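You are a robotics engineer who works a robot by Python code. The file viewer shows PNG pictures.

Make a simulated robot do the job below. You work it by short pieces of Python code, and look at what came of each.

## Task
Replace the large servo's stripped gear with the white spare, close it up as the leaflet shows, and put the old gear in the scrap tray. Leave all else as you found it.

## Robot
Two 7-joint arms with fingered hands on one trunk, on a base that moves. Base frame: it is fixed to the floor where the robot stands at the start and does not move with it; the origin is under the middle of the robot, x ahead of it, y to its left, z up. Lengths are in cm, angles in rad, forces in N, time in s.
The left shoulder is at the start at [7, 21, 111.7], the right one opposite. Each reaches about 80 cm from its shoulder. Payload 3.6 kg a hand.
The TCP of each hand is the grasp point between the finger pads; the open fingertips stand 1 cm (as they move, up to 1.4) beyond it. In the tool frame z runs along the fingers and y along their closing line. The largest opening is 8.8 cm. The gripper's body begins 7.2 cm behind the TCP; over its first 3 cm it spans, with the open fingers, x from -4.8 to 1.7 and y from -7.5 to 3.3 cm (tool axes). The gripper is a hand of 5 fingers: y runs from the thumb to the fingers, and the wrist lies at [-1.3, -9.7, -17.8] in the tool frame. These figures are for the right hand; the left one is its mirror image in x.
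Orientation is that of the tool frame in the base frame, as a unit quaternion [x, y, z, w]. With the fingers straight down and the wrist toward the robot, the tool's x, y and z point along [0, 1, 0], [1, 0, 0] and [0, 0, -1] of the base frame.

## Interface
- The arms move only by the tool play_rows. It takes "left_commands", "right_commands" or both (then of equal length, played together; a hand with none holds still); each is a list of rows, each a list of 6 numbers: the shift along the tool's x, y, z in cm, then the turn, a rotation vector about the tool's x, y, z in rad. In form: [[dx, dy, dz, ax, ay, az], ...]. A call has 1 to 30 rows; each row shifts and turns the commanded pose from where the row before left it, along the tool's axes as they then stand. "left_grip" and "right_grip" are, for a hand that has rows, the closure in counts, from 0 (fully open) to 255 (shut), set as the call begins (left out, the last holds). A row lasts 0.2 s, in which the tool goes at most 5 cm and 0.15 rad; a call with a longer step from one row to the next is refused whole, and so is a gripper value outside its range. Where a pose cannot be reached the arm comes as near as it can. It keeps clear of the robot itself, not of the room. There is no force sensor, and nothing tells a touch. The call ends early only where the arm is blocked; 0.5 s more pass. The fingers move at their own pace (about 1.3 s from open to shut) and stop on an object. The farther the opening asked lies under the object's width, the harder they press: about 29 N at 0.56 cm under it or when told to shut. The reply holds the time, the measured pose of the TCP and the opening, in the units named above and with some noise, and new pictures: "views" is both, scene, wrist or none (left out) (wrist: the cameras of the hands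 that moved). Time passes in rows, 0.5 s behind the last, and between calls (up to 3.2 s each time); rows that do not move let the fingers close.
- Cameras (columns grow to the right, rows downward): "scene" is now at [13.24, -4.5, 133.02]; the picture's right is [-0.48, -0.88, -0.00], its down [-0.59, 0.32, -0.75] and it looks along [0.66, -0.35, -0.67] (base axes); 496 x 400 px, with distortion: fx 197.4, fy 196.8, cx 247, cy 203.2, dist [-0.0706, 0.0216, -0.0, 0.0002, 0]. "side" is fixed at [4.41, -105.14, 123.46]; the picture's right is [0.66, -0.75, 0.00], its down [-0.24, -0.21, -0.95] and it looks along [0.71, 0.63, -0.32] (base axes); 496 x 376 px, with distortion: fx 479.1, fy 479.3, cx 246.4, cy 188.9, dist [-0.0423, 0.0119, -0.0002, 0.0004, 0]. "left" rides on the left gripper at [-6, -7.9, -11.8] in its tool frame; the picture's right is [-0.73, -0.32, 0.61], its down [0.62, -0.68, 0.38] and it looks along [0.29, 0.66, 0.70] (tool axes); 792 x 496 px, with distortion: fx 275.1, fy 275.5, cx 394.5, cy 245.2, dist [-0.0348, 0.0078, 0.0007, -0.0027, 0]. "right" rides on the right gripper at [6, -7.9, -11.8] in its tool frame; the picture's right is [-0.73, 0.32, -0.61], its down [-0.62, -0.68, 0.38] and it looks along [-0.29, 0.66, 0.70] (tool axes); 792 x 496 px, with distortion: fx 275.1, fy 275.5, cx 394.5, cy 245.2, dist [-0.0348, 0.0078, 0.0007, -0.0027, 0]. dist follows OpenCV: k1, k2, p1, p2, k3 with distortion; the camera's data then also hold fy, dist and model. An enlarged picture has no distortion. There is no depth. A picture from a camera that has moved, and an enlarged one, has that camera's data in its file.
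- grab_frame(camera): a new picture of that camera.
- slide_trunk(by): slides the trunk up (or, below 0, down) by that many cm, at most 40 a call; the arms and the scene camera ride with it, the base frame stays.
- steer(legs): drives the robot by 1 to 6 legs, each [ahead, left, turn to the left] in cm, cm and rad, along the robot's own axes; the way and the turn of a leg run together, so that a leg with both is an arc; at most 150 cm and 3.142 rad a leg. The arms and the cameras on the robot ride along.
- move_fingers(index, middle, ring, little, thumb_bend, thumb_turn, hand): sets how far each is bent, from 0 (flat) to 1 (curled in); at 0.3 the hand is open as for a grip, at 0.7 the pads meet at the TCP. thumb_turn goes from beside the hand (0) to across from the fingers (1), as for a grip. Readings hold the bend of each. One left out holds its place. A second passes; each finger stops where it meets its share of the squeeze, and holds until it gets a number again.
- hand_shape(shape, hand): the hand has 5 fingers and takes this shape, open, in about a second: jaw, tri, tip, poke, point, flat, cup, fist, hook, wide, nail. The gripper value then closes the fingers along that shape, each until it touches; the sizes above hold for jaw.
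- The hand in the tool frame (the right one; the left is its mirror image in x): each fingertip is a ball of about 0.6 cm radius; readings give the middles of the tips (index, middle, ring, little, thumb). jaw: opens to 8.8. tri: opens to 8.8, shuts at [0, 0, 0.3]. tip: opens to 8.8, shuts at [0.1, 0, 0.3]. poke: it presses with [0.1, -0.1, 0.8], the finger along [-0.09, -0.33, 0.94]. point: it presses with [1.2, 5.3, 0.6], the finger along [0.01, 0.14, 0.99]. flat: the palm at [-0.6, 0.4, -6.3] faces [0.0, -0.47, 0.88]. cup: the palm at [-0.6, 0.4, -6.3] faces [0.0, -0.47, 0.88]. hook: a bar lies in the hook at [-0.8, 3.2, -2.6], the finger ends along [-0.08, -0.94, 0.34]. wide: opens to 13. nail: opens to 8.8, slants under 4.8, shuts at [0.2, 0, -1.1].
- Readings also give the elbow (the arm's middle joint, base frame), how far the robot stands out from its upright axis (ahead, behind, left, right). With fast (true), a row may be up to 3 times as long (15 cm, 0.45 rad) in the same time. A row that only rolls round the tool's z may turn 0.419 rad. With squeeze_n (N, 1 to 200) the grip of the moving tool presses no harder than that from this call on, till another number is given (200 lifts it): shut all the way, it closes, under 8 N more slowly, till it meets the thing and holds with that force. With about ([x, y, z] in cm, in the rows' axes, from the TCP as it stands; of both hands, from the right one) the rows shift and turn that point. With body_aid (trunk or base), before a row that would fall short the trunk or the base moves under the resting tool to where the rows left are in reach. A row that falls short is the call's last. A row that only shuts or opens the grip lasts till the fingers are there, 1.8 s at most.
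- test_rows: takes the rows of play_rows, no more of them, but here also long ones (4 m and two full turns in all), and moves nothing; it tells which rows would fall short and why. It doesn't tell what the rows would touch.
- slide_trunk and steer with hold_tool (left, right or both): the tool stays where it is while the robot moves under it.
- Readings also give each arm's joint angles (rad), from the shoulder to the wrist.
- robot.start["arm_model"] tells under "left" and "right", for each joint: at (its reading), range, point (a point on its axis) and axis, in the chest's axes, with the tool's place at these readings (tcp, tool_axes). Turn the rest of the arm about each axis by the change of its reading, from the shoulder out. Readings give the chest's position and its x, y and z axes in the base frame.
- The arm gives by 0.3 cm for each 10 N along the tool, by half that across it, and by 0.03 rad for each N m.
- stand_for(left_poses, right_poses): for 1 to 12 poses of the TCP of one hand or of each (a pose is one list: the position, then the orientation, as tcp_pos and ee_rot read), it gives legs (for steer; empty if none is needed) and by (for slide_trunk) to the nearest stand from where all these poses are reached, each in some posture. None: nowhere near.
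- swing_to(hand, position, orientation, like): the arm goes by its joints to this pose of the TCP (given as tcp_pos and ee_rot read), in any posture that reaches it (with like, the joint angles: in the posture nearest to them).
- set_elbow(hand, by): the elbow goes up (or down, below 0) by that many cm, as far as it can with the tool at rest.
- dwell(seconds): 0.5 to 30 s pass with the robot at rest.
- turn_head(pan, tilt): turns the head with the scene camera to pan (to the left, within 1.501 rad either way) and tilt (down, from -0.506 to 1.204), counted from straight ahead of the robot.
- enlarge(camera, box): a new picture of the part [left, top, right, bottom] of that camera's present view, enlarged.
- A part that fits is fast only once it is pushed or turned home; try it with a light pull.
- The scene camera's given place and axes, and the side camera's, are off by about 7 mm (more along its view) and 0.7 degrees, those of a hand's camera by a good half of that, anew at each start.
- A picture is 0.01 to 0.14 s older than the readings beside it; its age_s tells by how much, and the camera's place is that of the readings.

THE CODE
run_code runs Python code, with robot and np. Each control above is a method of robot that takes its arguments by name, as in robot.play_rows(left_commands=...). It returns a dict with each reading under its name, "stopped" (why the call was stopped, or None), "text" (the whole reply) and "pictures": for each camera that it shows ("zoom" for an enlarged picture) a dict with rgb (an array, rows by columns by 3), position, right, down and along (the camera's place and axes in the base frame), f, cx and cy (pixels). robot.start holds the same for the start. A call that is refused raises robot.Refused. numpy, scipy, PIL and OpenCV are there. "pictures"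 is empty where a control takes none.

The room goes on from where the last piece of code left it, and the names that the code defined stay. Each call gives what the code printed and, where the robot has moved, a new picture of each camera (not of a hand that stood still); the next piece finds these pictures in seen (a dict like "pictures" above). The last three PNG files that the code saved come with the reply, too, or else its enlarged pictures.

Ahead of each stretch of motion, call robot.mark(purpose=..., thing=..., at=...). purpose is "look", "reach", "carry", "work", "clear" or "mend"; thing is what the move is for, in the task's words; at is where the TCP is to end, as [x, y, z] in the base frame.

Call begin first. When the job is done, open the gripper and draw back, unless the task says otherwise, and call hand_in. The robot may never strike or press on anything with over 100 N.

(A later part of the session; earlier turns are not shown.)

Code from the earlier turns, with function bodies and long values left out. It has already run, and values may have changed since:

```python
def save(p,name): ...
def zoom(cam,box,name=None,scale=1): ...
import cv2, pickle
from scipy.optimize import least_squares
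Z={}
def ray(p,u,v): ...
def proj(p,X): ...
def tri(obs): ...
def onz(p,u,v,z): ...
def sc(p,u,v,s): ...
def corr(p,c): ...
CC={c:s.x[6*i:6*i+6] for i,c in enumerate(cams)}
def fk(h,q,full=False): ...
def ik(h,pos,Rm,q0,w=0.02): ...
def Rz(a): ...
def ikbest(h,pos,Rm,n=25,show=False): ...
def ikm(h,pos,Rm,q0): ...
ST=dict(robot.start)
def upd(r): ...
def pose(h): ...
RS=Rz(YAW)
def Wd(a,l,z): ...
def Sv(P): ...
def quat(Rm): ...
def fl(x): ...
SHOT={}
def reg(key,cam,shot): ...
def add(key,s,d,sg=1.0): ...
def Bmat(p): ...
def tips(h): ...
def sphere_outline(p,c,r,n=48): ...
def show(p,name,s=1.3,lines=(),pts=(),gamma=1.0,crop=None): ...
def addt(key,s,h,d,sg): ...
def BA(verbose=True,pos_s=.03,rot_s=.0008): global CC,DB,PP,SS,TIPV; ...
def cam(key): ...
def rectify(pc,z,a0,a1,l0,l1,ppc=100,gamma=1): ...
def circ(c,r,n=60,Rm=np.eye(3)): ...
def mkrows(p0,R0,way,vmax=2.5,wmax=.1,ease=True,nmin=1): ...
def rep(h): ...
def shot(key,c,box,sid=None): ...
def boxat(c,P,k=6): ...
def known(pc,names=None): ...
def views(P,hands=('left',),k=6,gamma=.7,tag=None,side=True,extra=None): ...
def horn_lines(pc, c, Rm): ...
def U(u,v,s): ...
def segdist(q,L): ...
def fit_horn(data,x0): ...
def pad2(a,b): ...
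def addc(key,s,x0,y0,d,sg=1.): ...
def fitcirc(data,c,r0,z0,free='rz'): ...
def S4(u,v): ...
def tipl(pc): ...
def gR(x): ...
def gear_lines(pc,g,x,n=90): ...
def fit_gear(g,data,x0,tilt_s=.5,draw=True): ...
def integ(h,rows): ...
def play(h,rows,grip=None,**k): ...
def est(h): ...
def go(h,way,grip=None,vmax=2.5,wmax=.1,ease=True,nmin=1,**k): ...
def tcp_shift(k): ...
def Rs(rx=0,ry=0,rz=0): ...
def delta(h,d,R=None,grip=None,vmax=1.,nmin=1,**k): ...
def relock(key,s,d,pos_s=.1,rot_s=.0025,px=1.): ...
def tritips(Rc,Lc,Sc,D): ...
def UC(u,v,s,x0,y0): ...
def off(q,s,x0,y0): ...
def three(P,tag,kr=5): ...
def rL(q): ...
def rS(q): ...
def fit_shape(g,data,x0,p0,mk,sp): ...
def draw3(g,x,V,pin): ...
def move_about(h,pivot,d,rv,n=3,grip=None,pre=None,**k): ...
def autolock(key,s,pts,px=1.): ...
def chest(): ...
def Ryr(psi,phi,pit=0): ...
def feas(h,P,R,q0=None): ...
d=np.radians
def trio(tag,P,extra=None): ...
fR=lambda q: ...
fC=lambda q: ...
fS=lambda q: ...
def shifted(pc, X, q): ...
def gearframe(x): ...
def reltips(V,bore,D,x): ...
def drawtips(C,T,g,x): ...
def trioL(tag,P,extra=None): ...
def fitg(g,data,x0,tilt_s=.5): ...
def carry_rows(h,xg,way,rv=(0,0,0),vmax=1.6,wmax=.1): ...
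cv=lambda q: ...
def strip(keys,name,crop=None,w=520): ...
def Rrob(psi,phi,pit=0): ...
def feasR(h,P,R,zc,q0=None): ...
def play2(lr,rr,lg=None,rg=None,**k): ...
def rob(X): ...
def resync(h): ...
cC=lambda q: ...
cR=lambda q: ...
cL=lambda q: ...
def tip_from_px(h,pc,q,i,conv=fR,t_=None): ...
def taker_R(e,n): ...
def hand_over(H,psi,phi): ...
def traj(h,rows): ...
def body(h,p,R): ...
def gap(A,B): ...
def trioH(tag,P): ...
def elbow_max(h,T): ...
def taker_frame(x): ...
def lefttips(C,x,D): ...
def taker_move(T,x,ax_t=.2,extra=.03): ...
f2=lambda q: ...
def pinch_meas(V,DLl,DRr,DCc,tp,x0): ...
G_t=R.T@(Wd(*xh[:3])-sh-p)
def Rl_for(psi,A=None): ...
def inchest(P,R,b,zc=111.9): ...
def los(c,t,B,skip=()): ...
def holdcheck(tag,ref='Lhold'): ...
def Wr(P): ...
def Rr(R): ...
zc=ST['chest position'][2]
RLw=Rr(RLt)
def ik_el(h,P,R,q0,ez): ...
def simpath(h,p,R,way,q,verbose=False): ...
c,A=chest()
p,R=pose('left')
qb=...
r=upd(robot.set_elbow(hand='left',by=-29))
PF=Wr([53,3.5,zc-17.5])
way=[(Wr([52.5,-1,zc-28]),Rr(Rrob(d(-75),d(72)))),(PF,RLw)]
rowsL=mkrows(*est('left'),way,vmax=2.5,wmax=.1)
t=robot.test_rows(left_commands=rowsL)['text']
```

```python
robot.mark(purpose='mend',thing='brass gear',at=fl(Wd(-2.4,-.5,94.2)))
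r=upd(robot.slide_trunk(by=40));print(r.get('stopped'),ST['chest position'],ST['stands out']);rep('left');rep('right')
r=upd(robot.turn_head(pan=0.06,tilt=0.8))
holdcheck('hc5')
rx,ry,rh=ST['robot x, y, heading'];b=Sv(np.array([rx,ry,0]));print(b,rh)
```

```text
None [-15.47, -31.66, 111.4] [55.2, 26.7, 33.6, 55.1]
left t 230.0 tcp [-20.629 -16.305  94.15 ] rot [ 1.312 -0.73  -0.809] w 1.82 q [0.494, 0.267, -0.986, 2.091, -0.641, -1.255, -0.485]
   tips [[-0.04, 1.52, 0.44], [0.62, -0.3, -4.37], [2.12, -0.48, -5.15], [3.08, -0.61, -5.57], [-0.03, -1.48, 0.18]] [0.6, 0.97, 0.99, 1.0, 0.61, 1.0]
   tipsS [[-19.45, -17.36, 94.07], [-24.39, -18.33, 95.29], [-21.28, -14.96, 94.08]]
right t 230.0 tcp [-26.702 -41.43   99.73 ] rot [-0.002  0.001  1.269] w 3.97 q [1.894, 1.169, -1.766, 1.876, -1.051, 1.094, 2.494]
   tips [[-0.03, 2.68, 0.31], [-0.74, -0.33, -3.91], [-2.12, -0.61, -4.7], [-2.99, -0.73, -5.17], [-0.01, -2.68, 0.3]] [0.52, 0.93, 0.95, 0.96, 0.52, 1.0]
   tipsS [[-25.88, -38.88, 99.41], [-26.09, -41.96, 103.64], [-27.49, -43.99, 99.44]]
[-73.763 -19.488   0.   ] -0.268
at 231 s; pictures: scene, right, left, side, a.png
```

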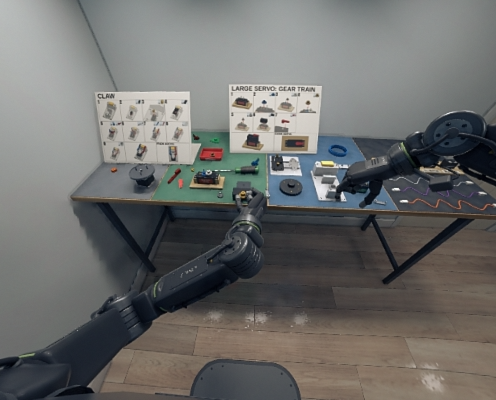

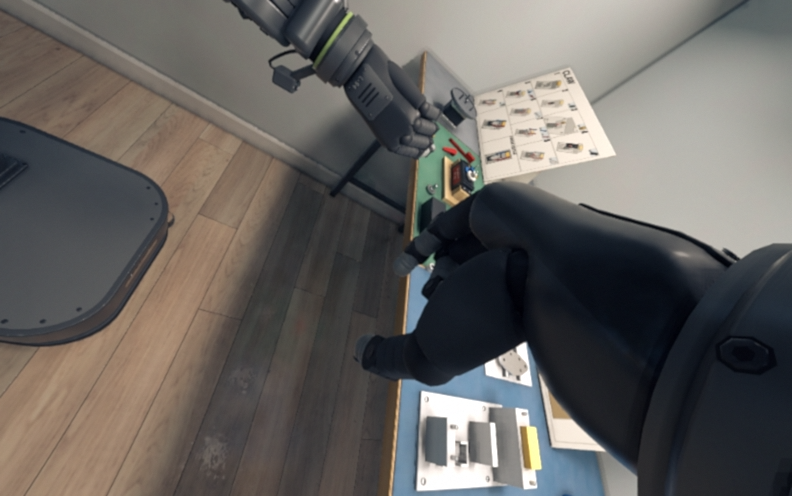

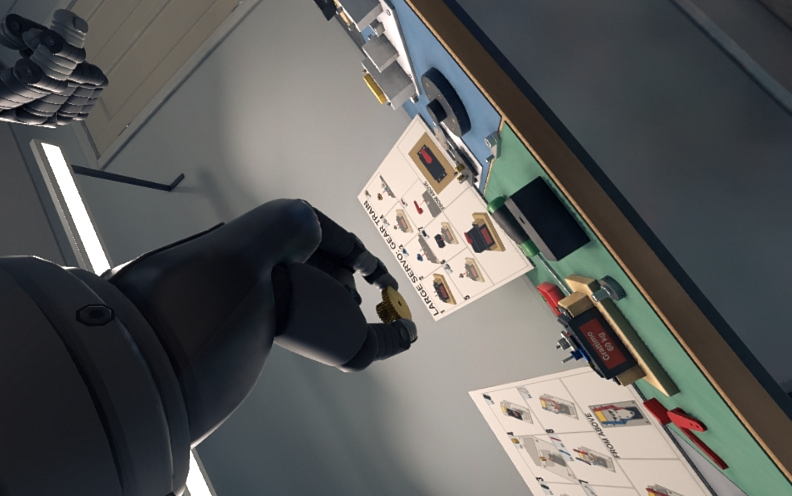

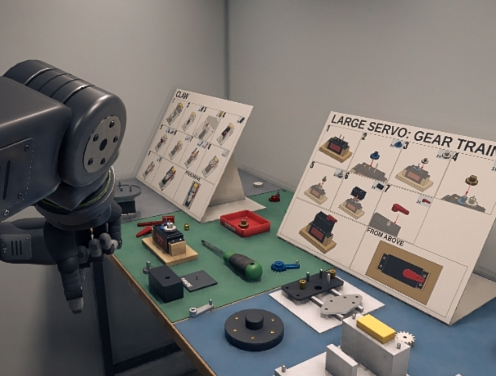

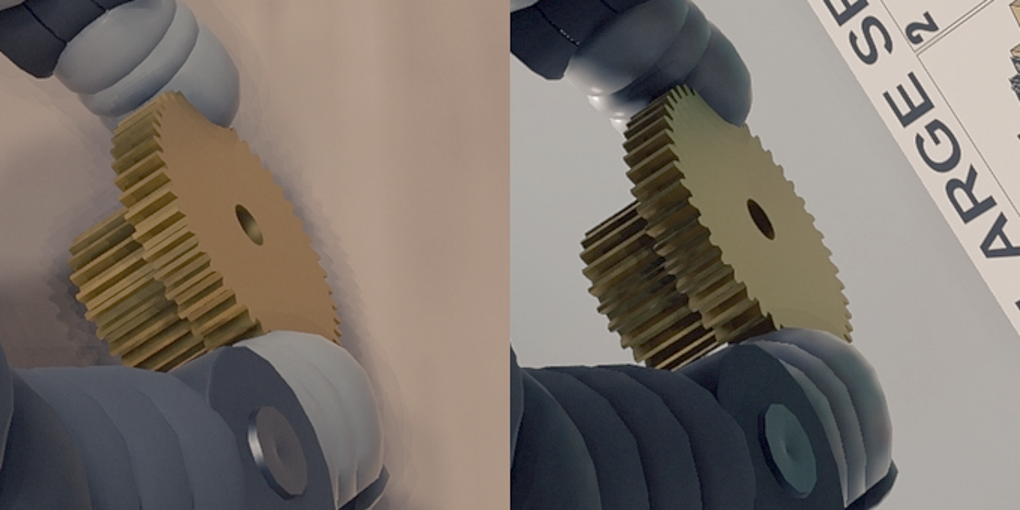

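```python
r=upd(robot.steer(legs=[[21.6,-3.27,0.3]]));print(r.get('stopped'))
resync('left');resync('right');rep('left');rep('right')
rx,ry,rh=ST['robot x, y, heading'];print(Sv(np.array([rx,ry,0])),rh+.268,ST['chest position'])
holdcheck('hc6')
pc=shot('nL','left',boxat('left',PP['pin1']+[0,0,-2],3));show(pc,'b.png',1.3,gamma=.7,pts=known(pc))
pc=shot('nS','scene',boxat('scene',PP['pin1'],5));show(pc,'c.png',2,gamma=.7,pts=known(pc))
```

```text
None
left t 233.3 tcp [-1.924 -0.207 94.41 ] rot [ 1.382 -0.517 -0.565] w 1.82 q [0.492, 0.267, -0.986, 2.096, -0.642, -1.257, -0.487]
   tips [[-0.04, 1.52, 0.44], [0.62, -0.3, -4.37], [2.12, -0.48, -5.15], [3.08, -0.61, -5.57], [-0.03, -1.48, 0.18]] [0.6, 0.97, 0.99, 1.0, 0.61, 1.0]
   tipsS [[-0.48, -0.86, 94.33], [-4.92, -3.26, 95.55], [-2.94, 0.88, 94.34]]
right t 233.3 tcp [ -0.043 -26.352  99.94 ] rot [-0.002  0.001  1.572] w 3.97 q [1.897, 1.171, -1.766, 1.88, -1.051, 1.096, 2.496]
   tips [[-0.03, 2.68, 0.31], [-0.74, -0.33, -3.91], [-2.12, -0.61, -4.7], [-2.99, -0.73, -5.17], [-0.01, -2.68, 0.3]] [0.52, 0.93, 0.95, 0.96, 0.52, 1.0]
   tipsS [[-0.02, -23.67, 99.62], [0.7, -26.67, 103.85], [-0.03, -29.03, 99.65]]
[-51.365 -19.29    0.   ] 0.307 [6.07, -37.33, 111.45]
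at 233 s; pictures: scene, right, left, side, a.png, b.png, c.png
```

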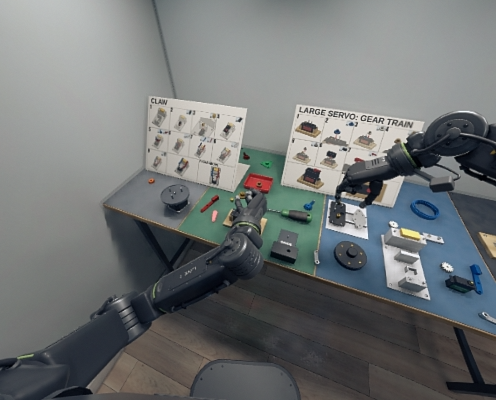

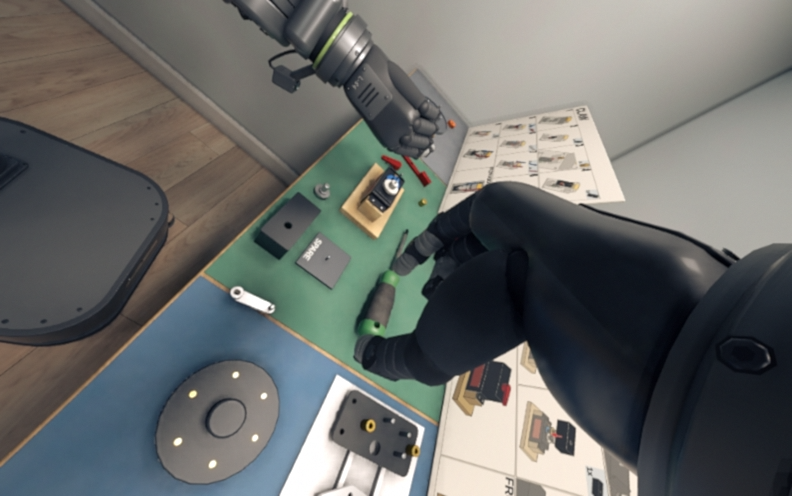

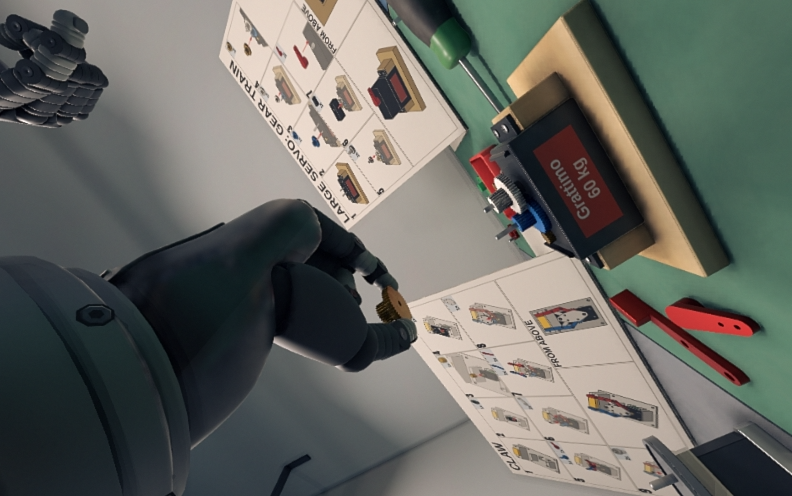

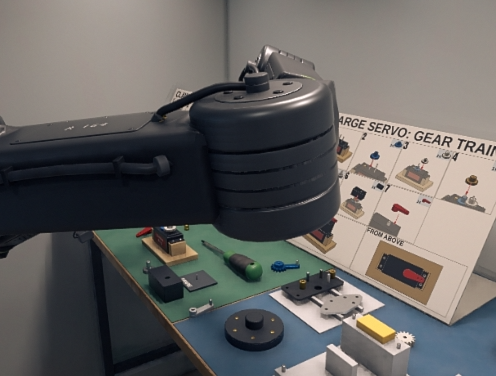

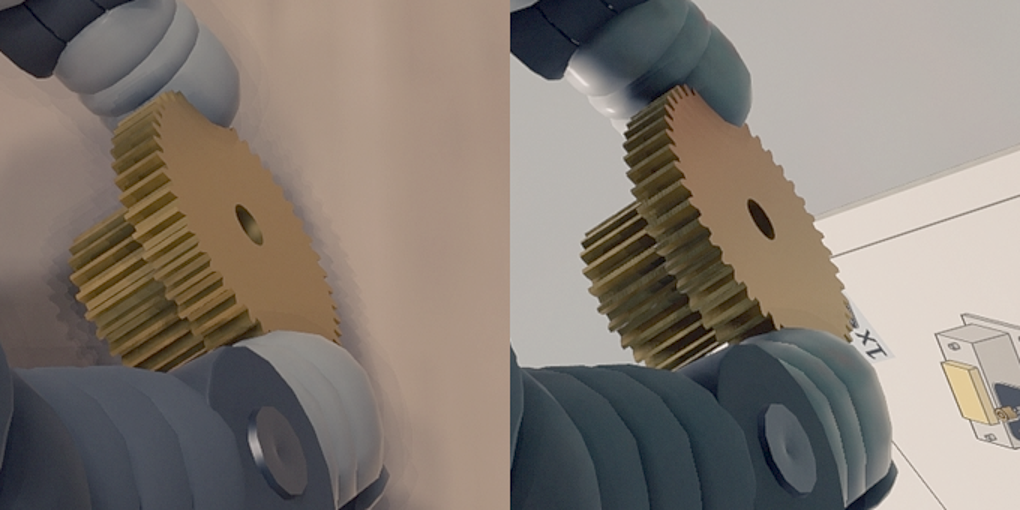

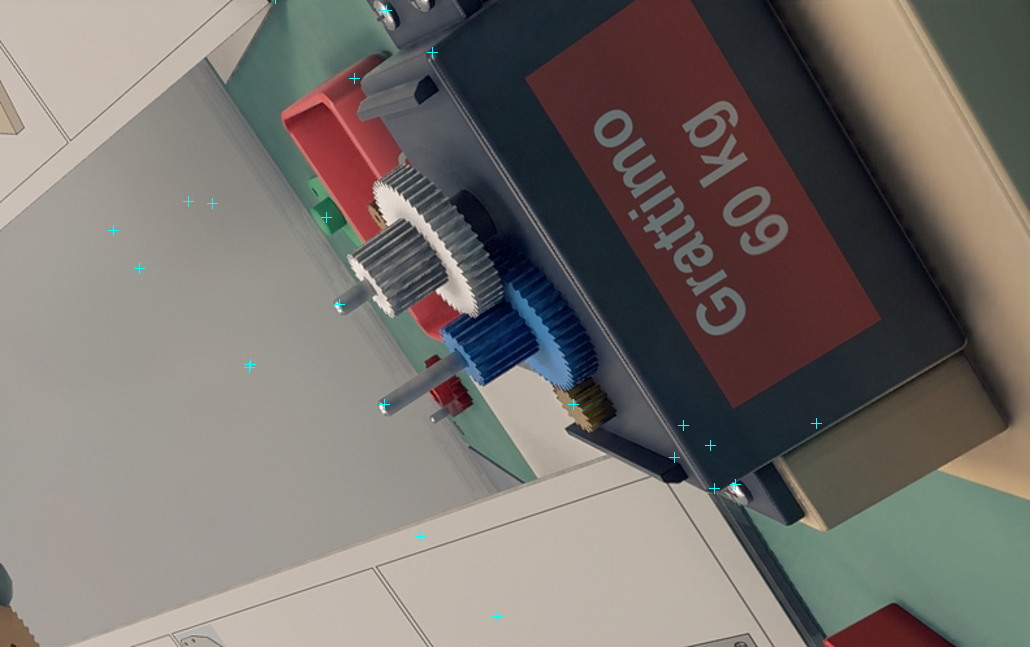

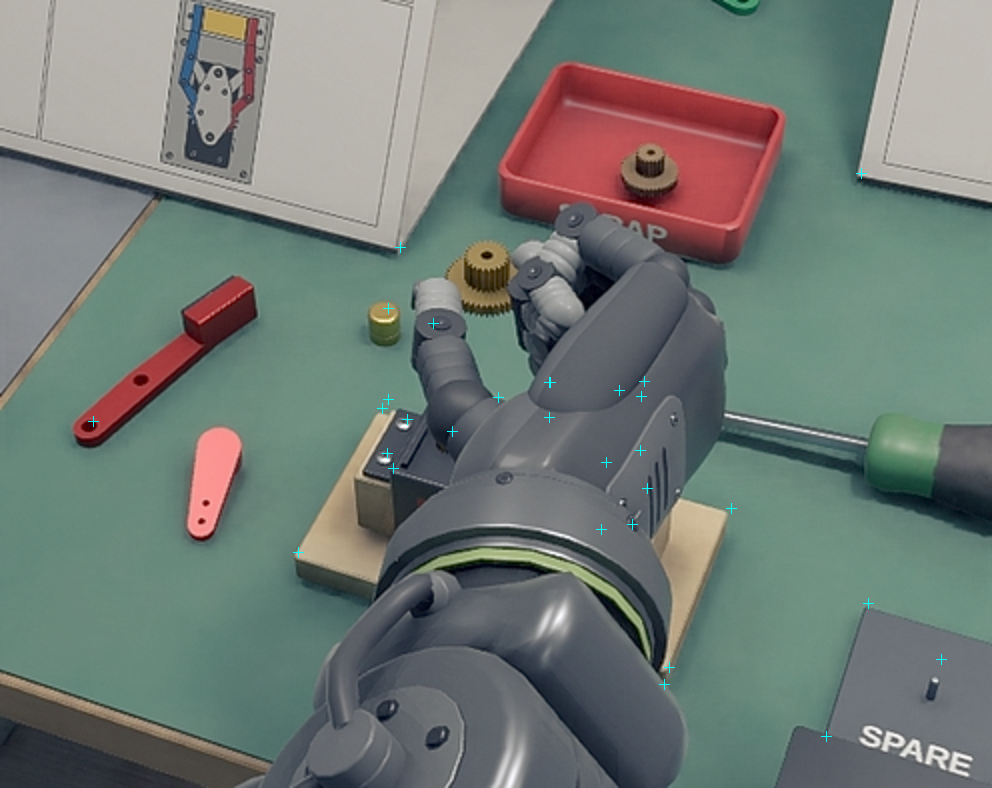

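```python
PRv=Wd(10.7,-5.2,88.6);RRv=Ryr(d(90),0)
rows=mkrows(*est('right'),[(Wd(8,-13,94.5),RRv),(PRv,RRv)],vmax=2.8)
t=robot.test_rows(right_commands=rows)['text'];print(len(rows),t)
print(min(gap(body('right',*a),body('left',*pose('left'))) for a in traj('right',rows)))
if 'fall short' not in t:
    robot.mark(purpose='look',thing='pin for the brass gear',at=fl(PRv))
    play('right',rows)
    pc=shot('nR','right',boxat('right',PP['pin1']+[0,0,-2],3.5));show(pc,'a.png',1.3,gamma=.7,pts=known(pc))
    pc=shot('nR6','right',boxat('right',PP['pin1']+[0,0,-.5],6),sid='nR');show(pc,'b.png',1.3,gamma=.7,pts=known(pc))
```

```text
13 every row is in reach
right fingertips at the last pose, as now bent (base frame): [[70.4, -37.4, 88.2], [70.3, -40.4, 92.4], [71.6, -41.0, 93.2], [72.4, -41.4, 93.7], [69.0, -42.5, 88.2]]
7.1717886937205275
right t 237.0 tcp [10.982 -5.135 88.42 ] rot [-0.     0.003  1.572] w 3.97 q [1.557, 0.367, -1.733, 0.998, -1.031, 0.934, 2.318]
   tips [[-0.03, 2.68, 0.31], [-0.74, -0.33, -3.91], [-2.12, -0.61, -4.7], [-2.99, -0.73, -5.17], [-0.01, -2.68, 0.3]] [0.52, 0.93, 0.95, 0.96, 0.52, 1.0]
   tipsS [[11.01, -2.46, 88.1], [11.73, -5.46, 92.33], [10.99, -7.82, 88.13]]
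   meas-cmd [ 0.279  0.066 -0.18  -0.002  0.002  0.001] mean [ 0.14   0.033 -0.09  -0.001  0.001  0.001]
at 237 s; pictures: scene, right, side, a.png, b.png
```

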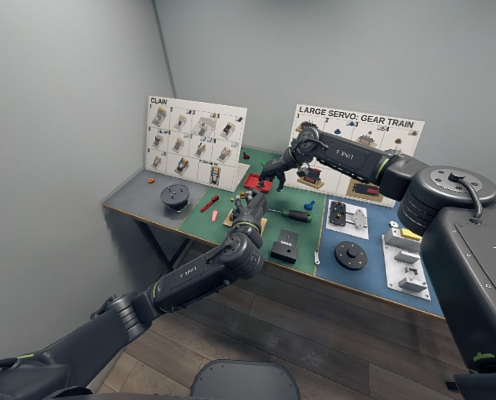

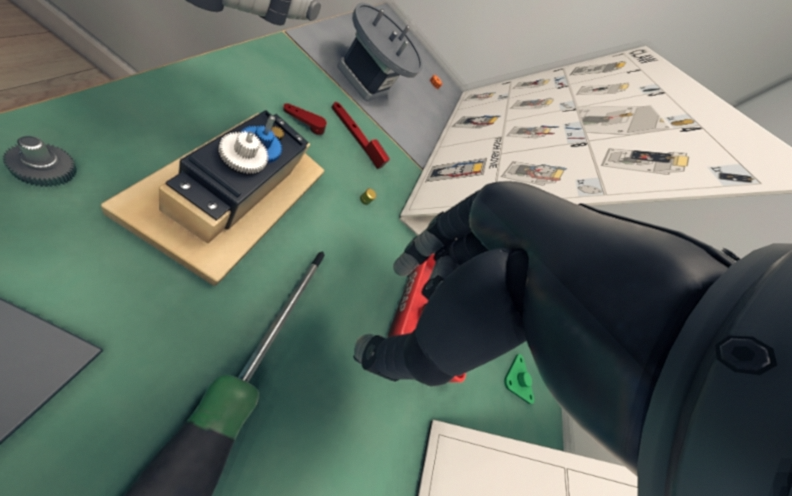

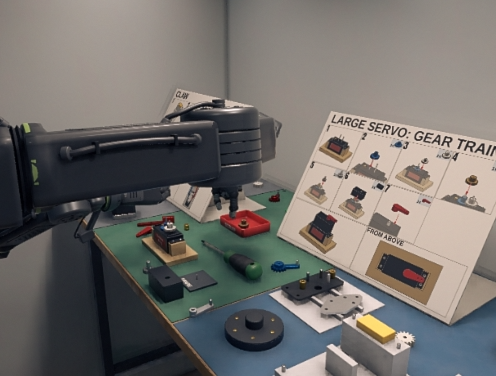

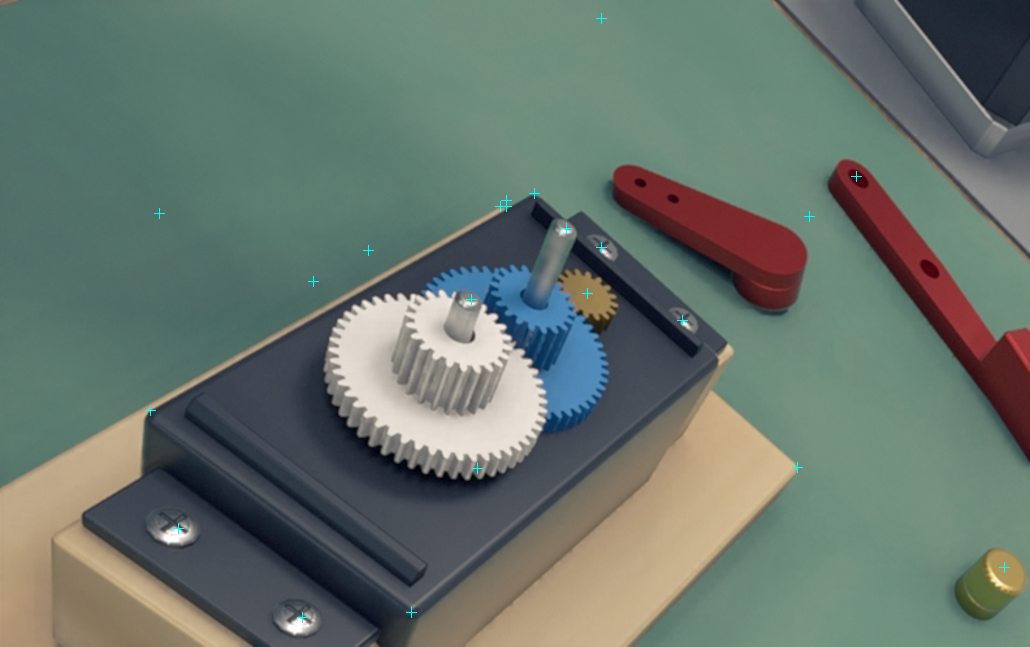

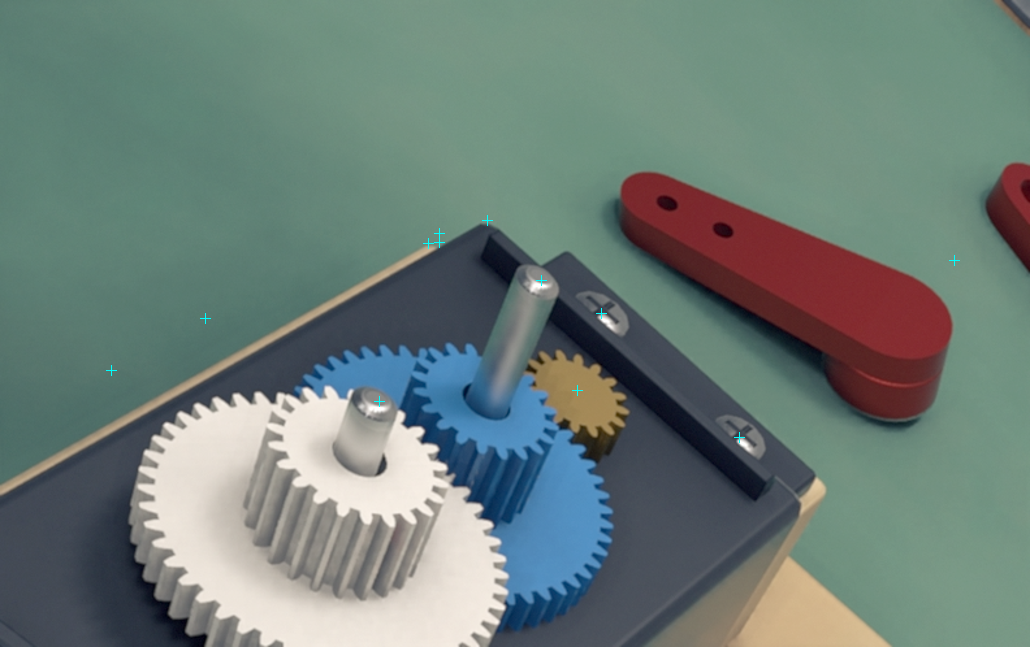

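```python
pc=relock('nR',1.3,{'pin1':(563,228),'pin2':(467,299),'scrFR':(174,524),'scrBR':(298,615),'scrFL':(602,246),'scrBL':(684,319),'motor':(585,294)})
pc6=cam('nR6');print([(k,(proj(pc6,PP[k])+.5)*1.3-.5) for k in ('pin1','pin2','scrBL','scrFL','motor')])
RLs=RS@Rl_for(d(-40));G0=Wd(-.046,.28,88.3);P0=G0-RLs@G_t
rows=mkrows(*est('left'),[(P0+[0,0,2.],RLs),(P0,RLs)],vmax=1.2)
t=robot.test_rows(left_commands=rows)['text'];print(len(rows),t)
def trioI(tag,P,lines=None):
    o={}
    o['left']=pc=shot(tag+'left','left',boxat('left',P,6));show(pc,'a.png',1.3,gamma=.6,pts=known(pc))
    o['right']=pc=shot(tag+'right','right',boxat('right',P+[0,0,-.6],5));show(pc,'b.png',1.3,gamma=.7,pts=known(pc))
    o['scene']=pc=shot(tag+'scene','scene',boxat('scene',P,6));show(pc,'c.png',3,gamma=.6,crop=(90,60,410,330),pts=known(pc))
    return o
if 'fall short' not in t:
    robot.mark(purpose='carry',thing='brass gear',at=fl(P0))
    play('left',rows)
    V=trioI('i1',PP['pin1'])
```

```text
nR res [ 0.6 -0.7  0.8 -0.9  0.3  1.2  0.1  0.4 -1.3  0.7 -1.8  0.9  0.7 -1.5] shift [0.053 0.042 0.037] [-1.973 -0.808  3.816]
[('pin1', array([537.061, 278.32 ])), ('pin2', array([373.949, 398.624])), ('scrBL', array([737.696, 436.742])), ('scrFL', array([599.224, 311.906])), ('motor', array([574.725, 388.75 ]))]
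7 every row is in reach
left fingertips at the last pose, as now bent (base frame): [[61.8, -33.2, 88.1], [56.9, -34.3, 89.5], [56.4, -34.4, 91.0], [56.0, -34.6, 92.0], [59.9, -30.8, 88.2]]
left t 239.2 tcp [-0.043  0.196 88.2  ] rot [ 1.381 -0.516 -0.567] w 1.82 q [0.401, 0.251, -0.967, 1.927, -0.764, -1.08, -0.368]
   tips [[-0.04, 1.52, 0.44], [0.62, -0.3, -4.37], [2.12, -0.48, -5.15], [3.08, -0.61, -5.57], [-0.03, -1.48, 0.18]] [0.6, 0.97, 0.99, 1.0, 0.61, 1.0]
   tipsS [[1.4, -0.46, 88.12], [-3.04, -2.85, 89.34], [-1.06, 1.29, 88.13]]
   meas-cmd [ 0.216  0.156 -0.303  0.002 -0.001 -0.005] mean [ 0.108  0.078 -0.152  0.001 -0.    -0.003]
at 239 s; pictures: scene, left, side, a.png, b.png, c.png
```

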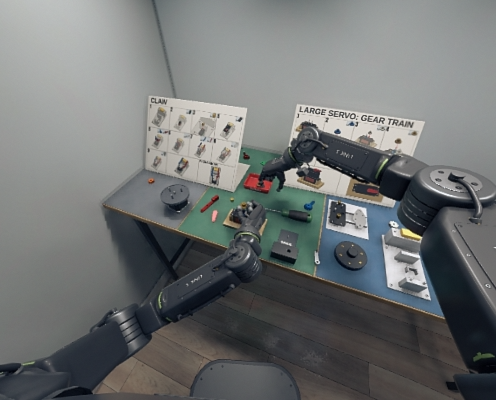

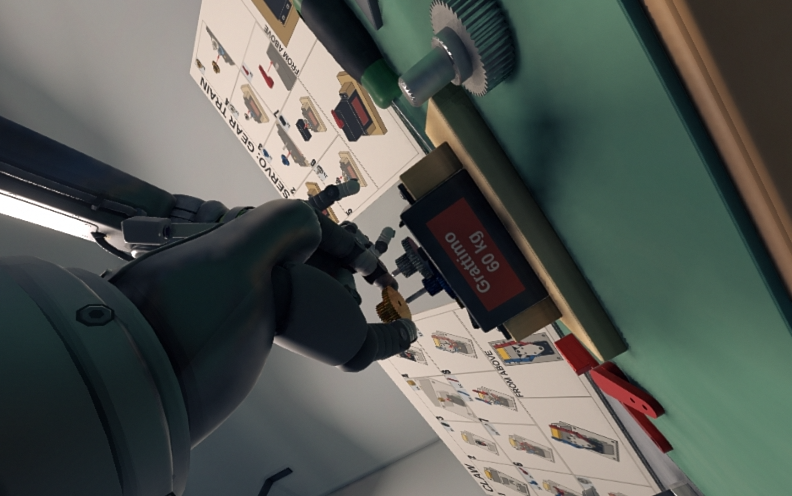

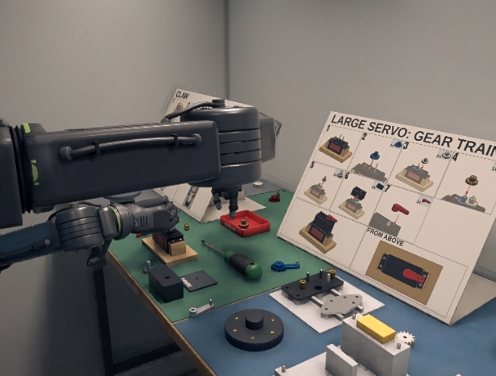

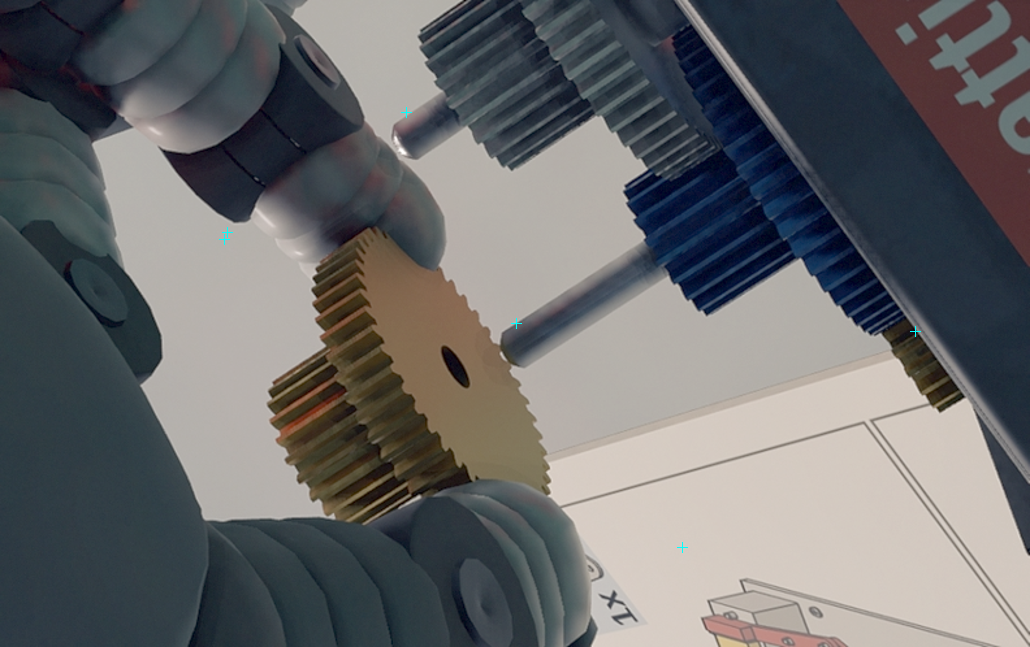

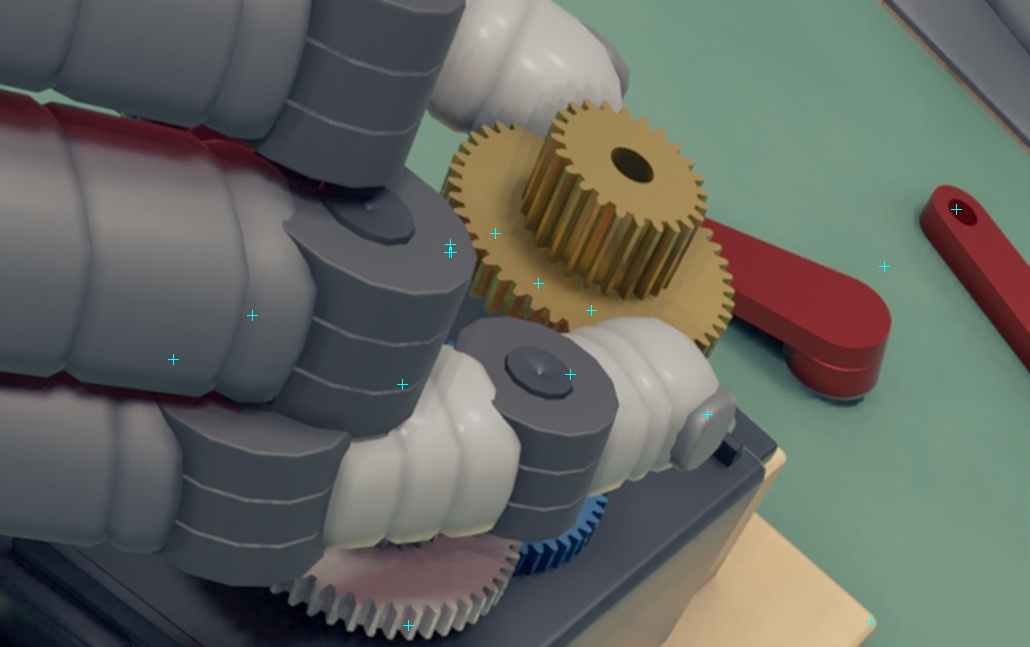

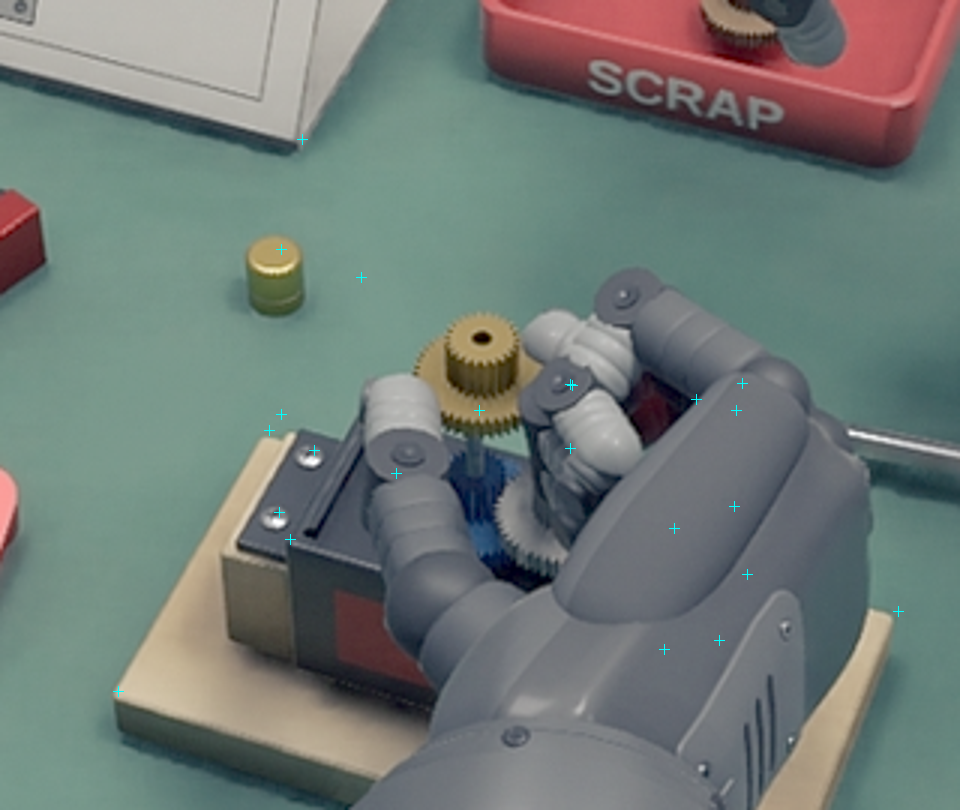

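```python
def track(ref,pc,pts,hw=22,sr=14):
    """3D pts seen in locked camera ref -> measured pixels in pc"""
    K=lambda p:np.array([[p['f'],0,p['cx']],[0,p['f'],p['cy']],[0,0,1.]]);Rm=lambda p:np.array([p['right'],p['down'],p['along']])
    H=K(pc)@Rm(pc)@Rm(ref).T@np.linalg.inv(K(ref));g=lambda p:cv2.cvtColor(np.asarray(p['rgb']).astype(np.uint8),cv2.COLOR_RGB2GRAY).astype(np.float32)
    B=g(pc);W_=cv2.warpPerspective(g(ref),H,B.shape[::-1],flags=cv2.INTER_CUBIC);out={}
    for k,X in pts.items():
        u=H@np.r_[proj(ref,X),1];u=u[:2]/u[2];i,j=np.round(u).astype(int)
        if min(i,j)<hw+sr or i>B.shape[1]-hw-sr-1 or j>B.shape[0]-hw-sr-1: continue
        m=cv2.matchTemplate(B[j-hw-sr:j+hw+sr+1,i-hw-sr:i+hw+sr+1],W_[j-hw:j+hw+1,i-hw:i+hw+1],cv2.TM_CCOEFF_NORMED);_,sc,_,(x,y)=cv2.minMaxLoc(m)
        if sc<.8 or not(0<x<2*sr and 0<y<2*sr): continue
        sx=.5*(m[y,x-1]-m[y,x+1])/(m[y,x-1]-2*m[y,x]+m[y,x+1]);sy=.5*(m[y-1,x]-m[y+1,x])/(m[y-1,x]-2*m[y,x]+m[y+1,x])
        out[k]=u+[x+sx-sr,y+sy-sr]
    return out
def lock_by(key,refkey,pts,pos_s=.08,rot_s=.002):
    c,sid=SHOT[key];SS[sid]=SS[SHOT[refkey][1]].copy();x0=SS[sid].copy();obs=track(cam(refkey),cam(key),pts)
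    def f(x):
        pc=corr(Z[key],CC[c]+x0+x);return np.r_[np.concatenate([proj(pc,pts[n])-q for n,q in obs.items()])/.4,x/([pos_s]*3+[rot_s]*3)]
    r=least_squares(f,np.zeros(6),loss='soft_l1');SS[sid]=x0+r.x;print(key,list(obs),'res px',(r.fun[:-6]*.4).round(1),'dx',r.x.round(3));return cam(key)
ref=cam('nR')
RP={'brd':onz(ref,*U(797,468,1.3),81.05),'hole':onz(ref,*U(857,178,1.3),80.44),'deck':onz(ref,*U(722,355,1.3),84.2),'hub':onz(ref,*U(790,290,1.3),80.3),'blk':onz(ref,*U(712,395,1.3),81.1)}
pcR=lock_by('i1right','nR',RP)
DL={'b':(455,367),'wb':[(372,228),(420,262),(470,310),(505,360),(535,425),(550,470),(363,280),(385,350),(420,425),(450,468)],'wt':[(318,265),(314,290),(335,365),(375,445),(410,492)],'top':[(272,385),(268,402),(285,455),(315,505)]}
DR={'c':(632,165),'top':[(585,102),(550,145),(570,185),(620,222),(680,230),(707,200),(680,140),(630,108)],'wt':[(500,122),(460,150),(446,190),(730,265),(735,300),(715,235)]}
DC={'c':(481,337)}
xg,Cg=fitg('brass',[(V['left'],fR,DL,{'pin1':(508,351),'pin2':(401,143)},.15,1.5),(pcR,fR,DR,{},.015,1.5),(V['scene'],fC,DC,{'scrBL':(309,456),'scrFL':(274,518)},.4,1.5)],np.array([0,.3,88,0,0.]))
for pc,nm,s,cr in zip(Cg,'abc',(1.3,1.3,3),(None,None,(90,60,410,330))):
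    show(pc,nm+'.png',s,gamma=.6,crop=cr,lines=list(gear_lines(pc,'brass',xg).values())+[proj(pc,np.array([PP[k]+[0,0,z] for z in(-1.3,0)])) for k in('pin1','pin2')],pts=[proj(pc,PP[k]) for k in ('pin1','pin2')])
```

```text
i1right ['hole', 'deck', 'hub', 'blk'] res px [ 0.2  0.1 -0.   0.1 -0.  -0.  -0.1 -0.1] dx [-0.102  0.    -0.026 -0.001  0.     0.002]
brass bottom [ 0.224  0.257 87.879] tilt [0.014 0.007] rms 1.26 sd [0.016 0.009 0.01  0.008 0.006] 
 cam shifts [[-0.05, -0.16, -0.18], [0.0, 0.0, -0.0], [0.15, -0.04, 0.0]]
at 239 s; pictures: a.png, b.png, c.png
```

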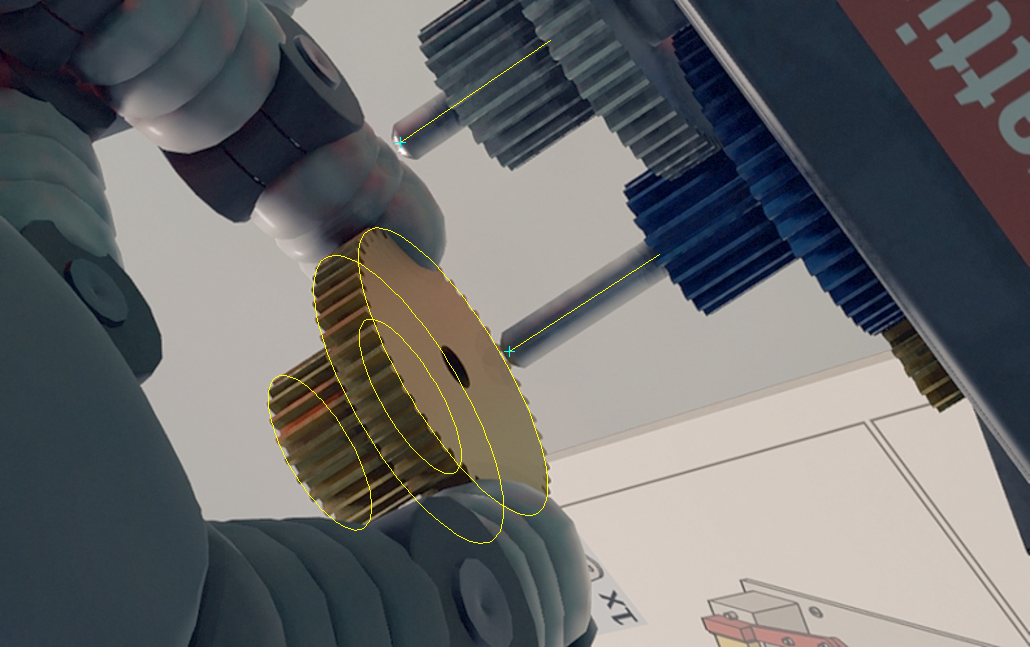

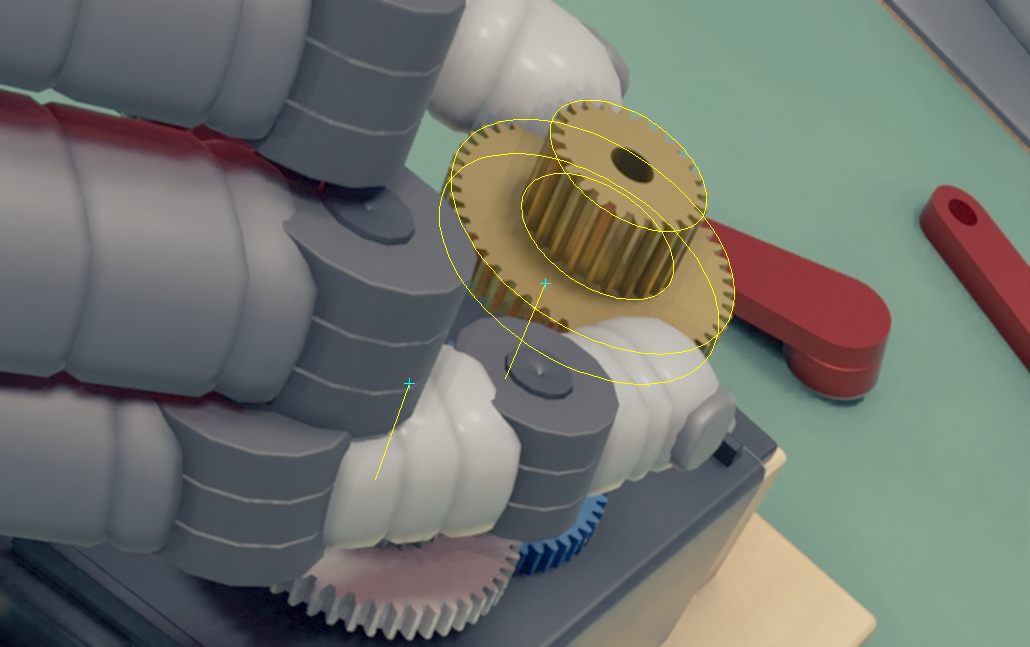

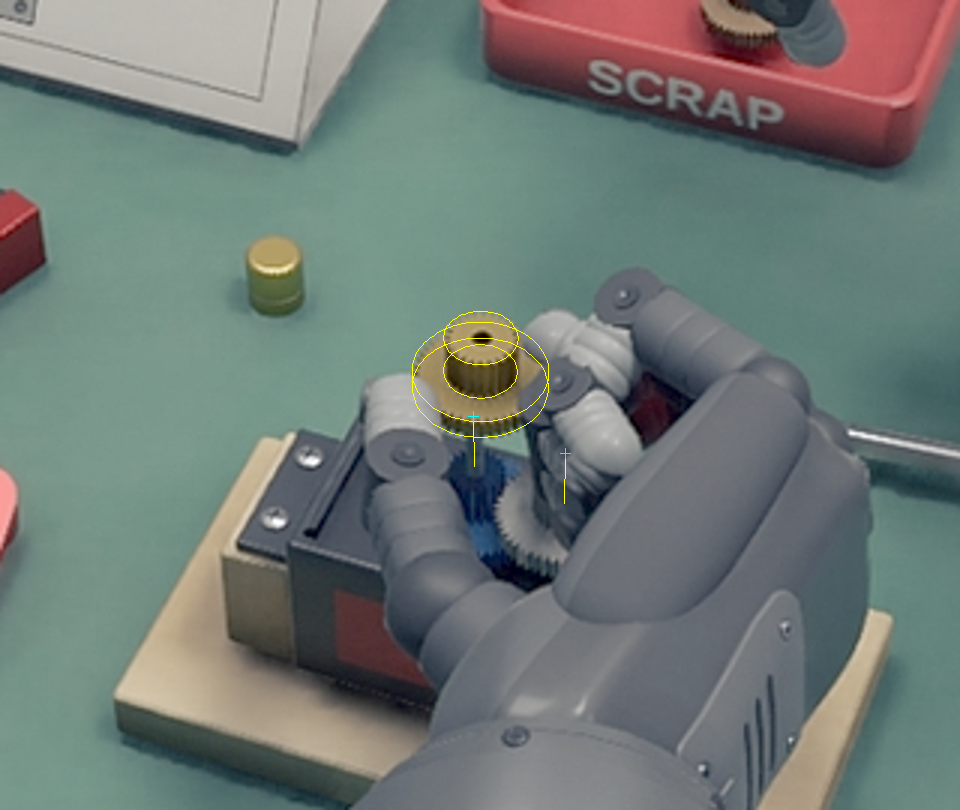

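```python
delta('left',[-.27,.02,-.22],nmin=3)
V=trioI('i2',PP['pin1']);pcR=lock_by('i2right','nR',RP)
```

```text
left t 240.3 tcp [-0.33   0.106 88.17 ] rot [ 1.381 -0.516 -0.567] w 1.82 q [0.391, 0.255, -0.972, 1.932, -0.777, -1.08, -0.363]
   tips [[-0.04, 1.52, 0.44], [0.62, -0.3, -4.37], [2.12, -0.48, -5.15], [3.08, -0.61, -5.57], [-0.03, -1.48, 0.18]] [0.6, 0.97, 0.99, 1.0, 0.61, 1.0]
   tipsS [[1.11, -0.55, 88.09], [-3.32, -2.94, 89.31], [-1.34, 1.2, 88.1]]
   meas-cmd [ 0.199  0.048 -0.114  0.002 -0.001 -0.005] mean [ 0.138  0.068 -0.139  0.001 -0.    -0.004]
i2right ['hole', 'deck', 'hub', 'blk'] res px [ 0.  -0.  -0.1  0.1  0.1  0.1 -0.1 -0.1] dx [-0.091  0.006 -0.03   0.     0.     0.001]
at 240 s; pictures: scene, left, side, a.png, b.png, c.png
```

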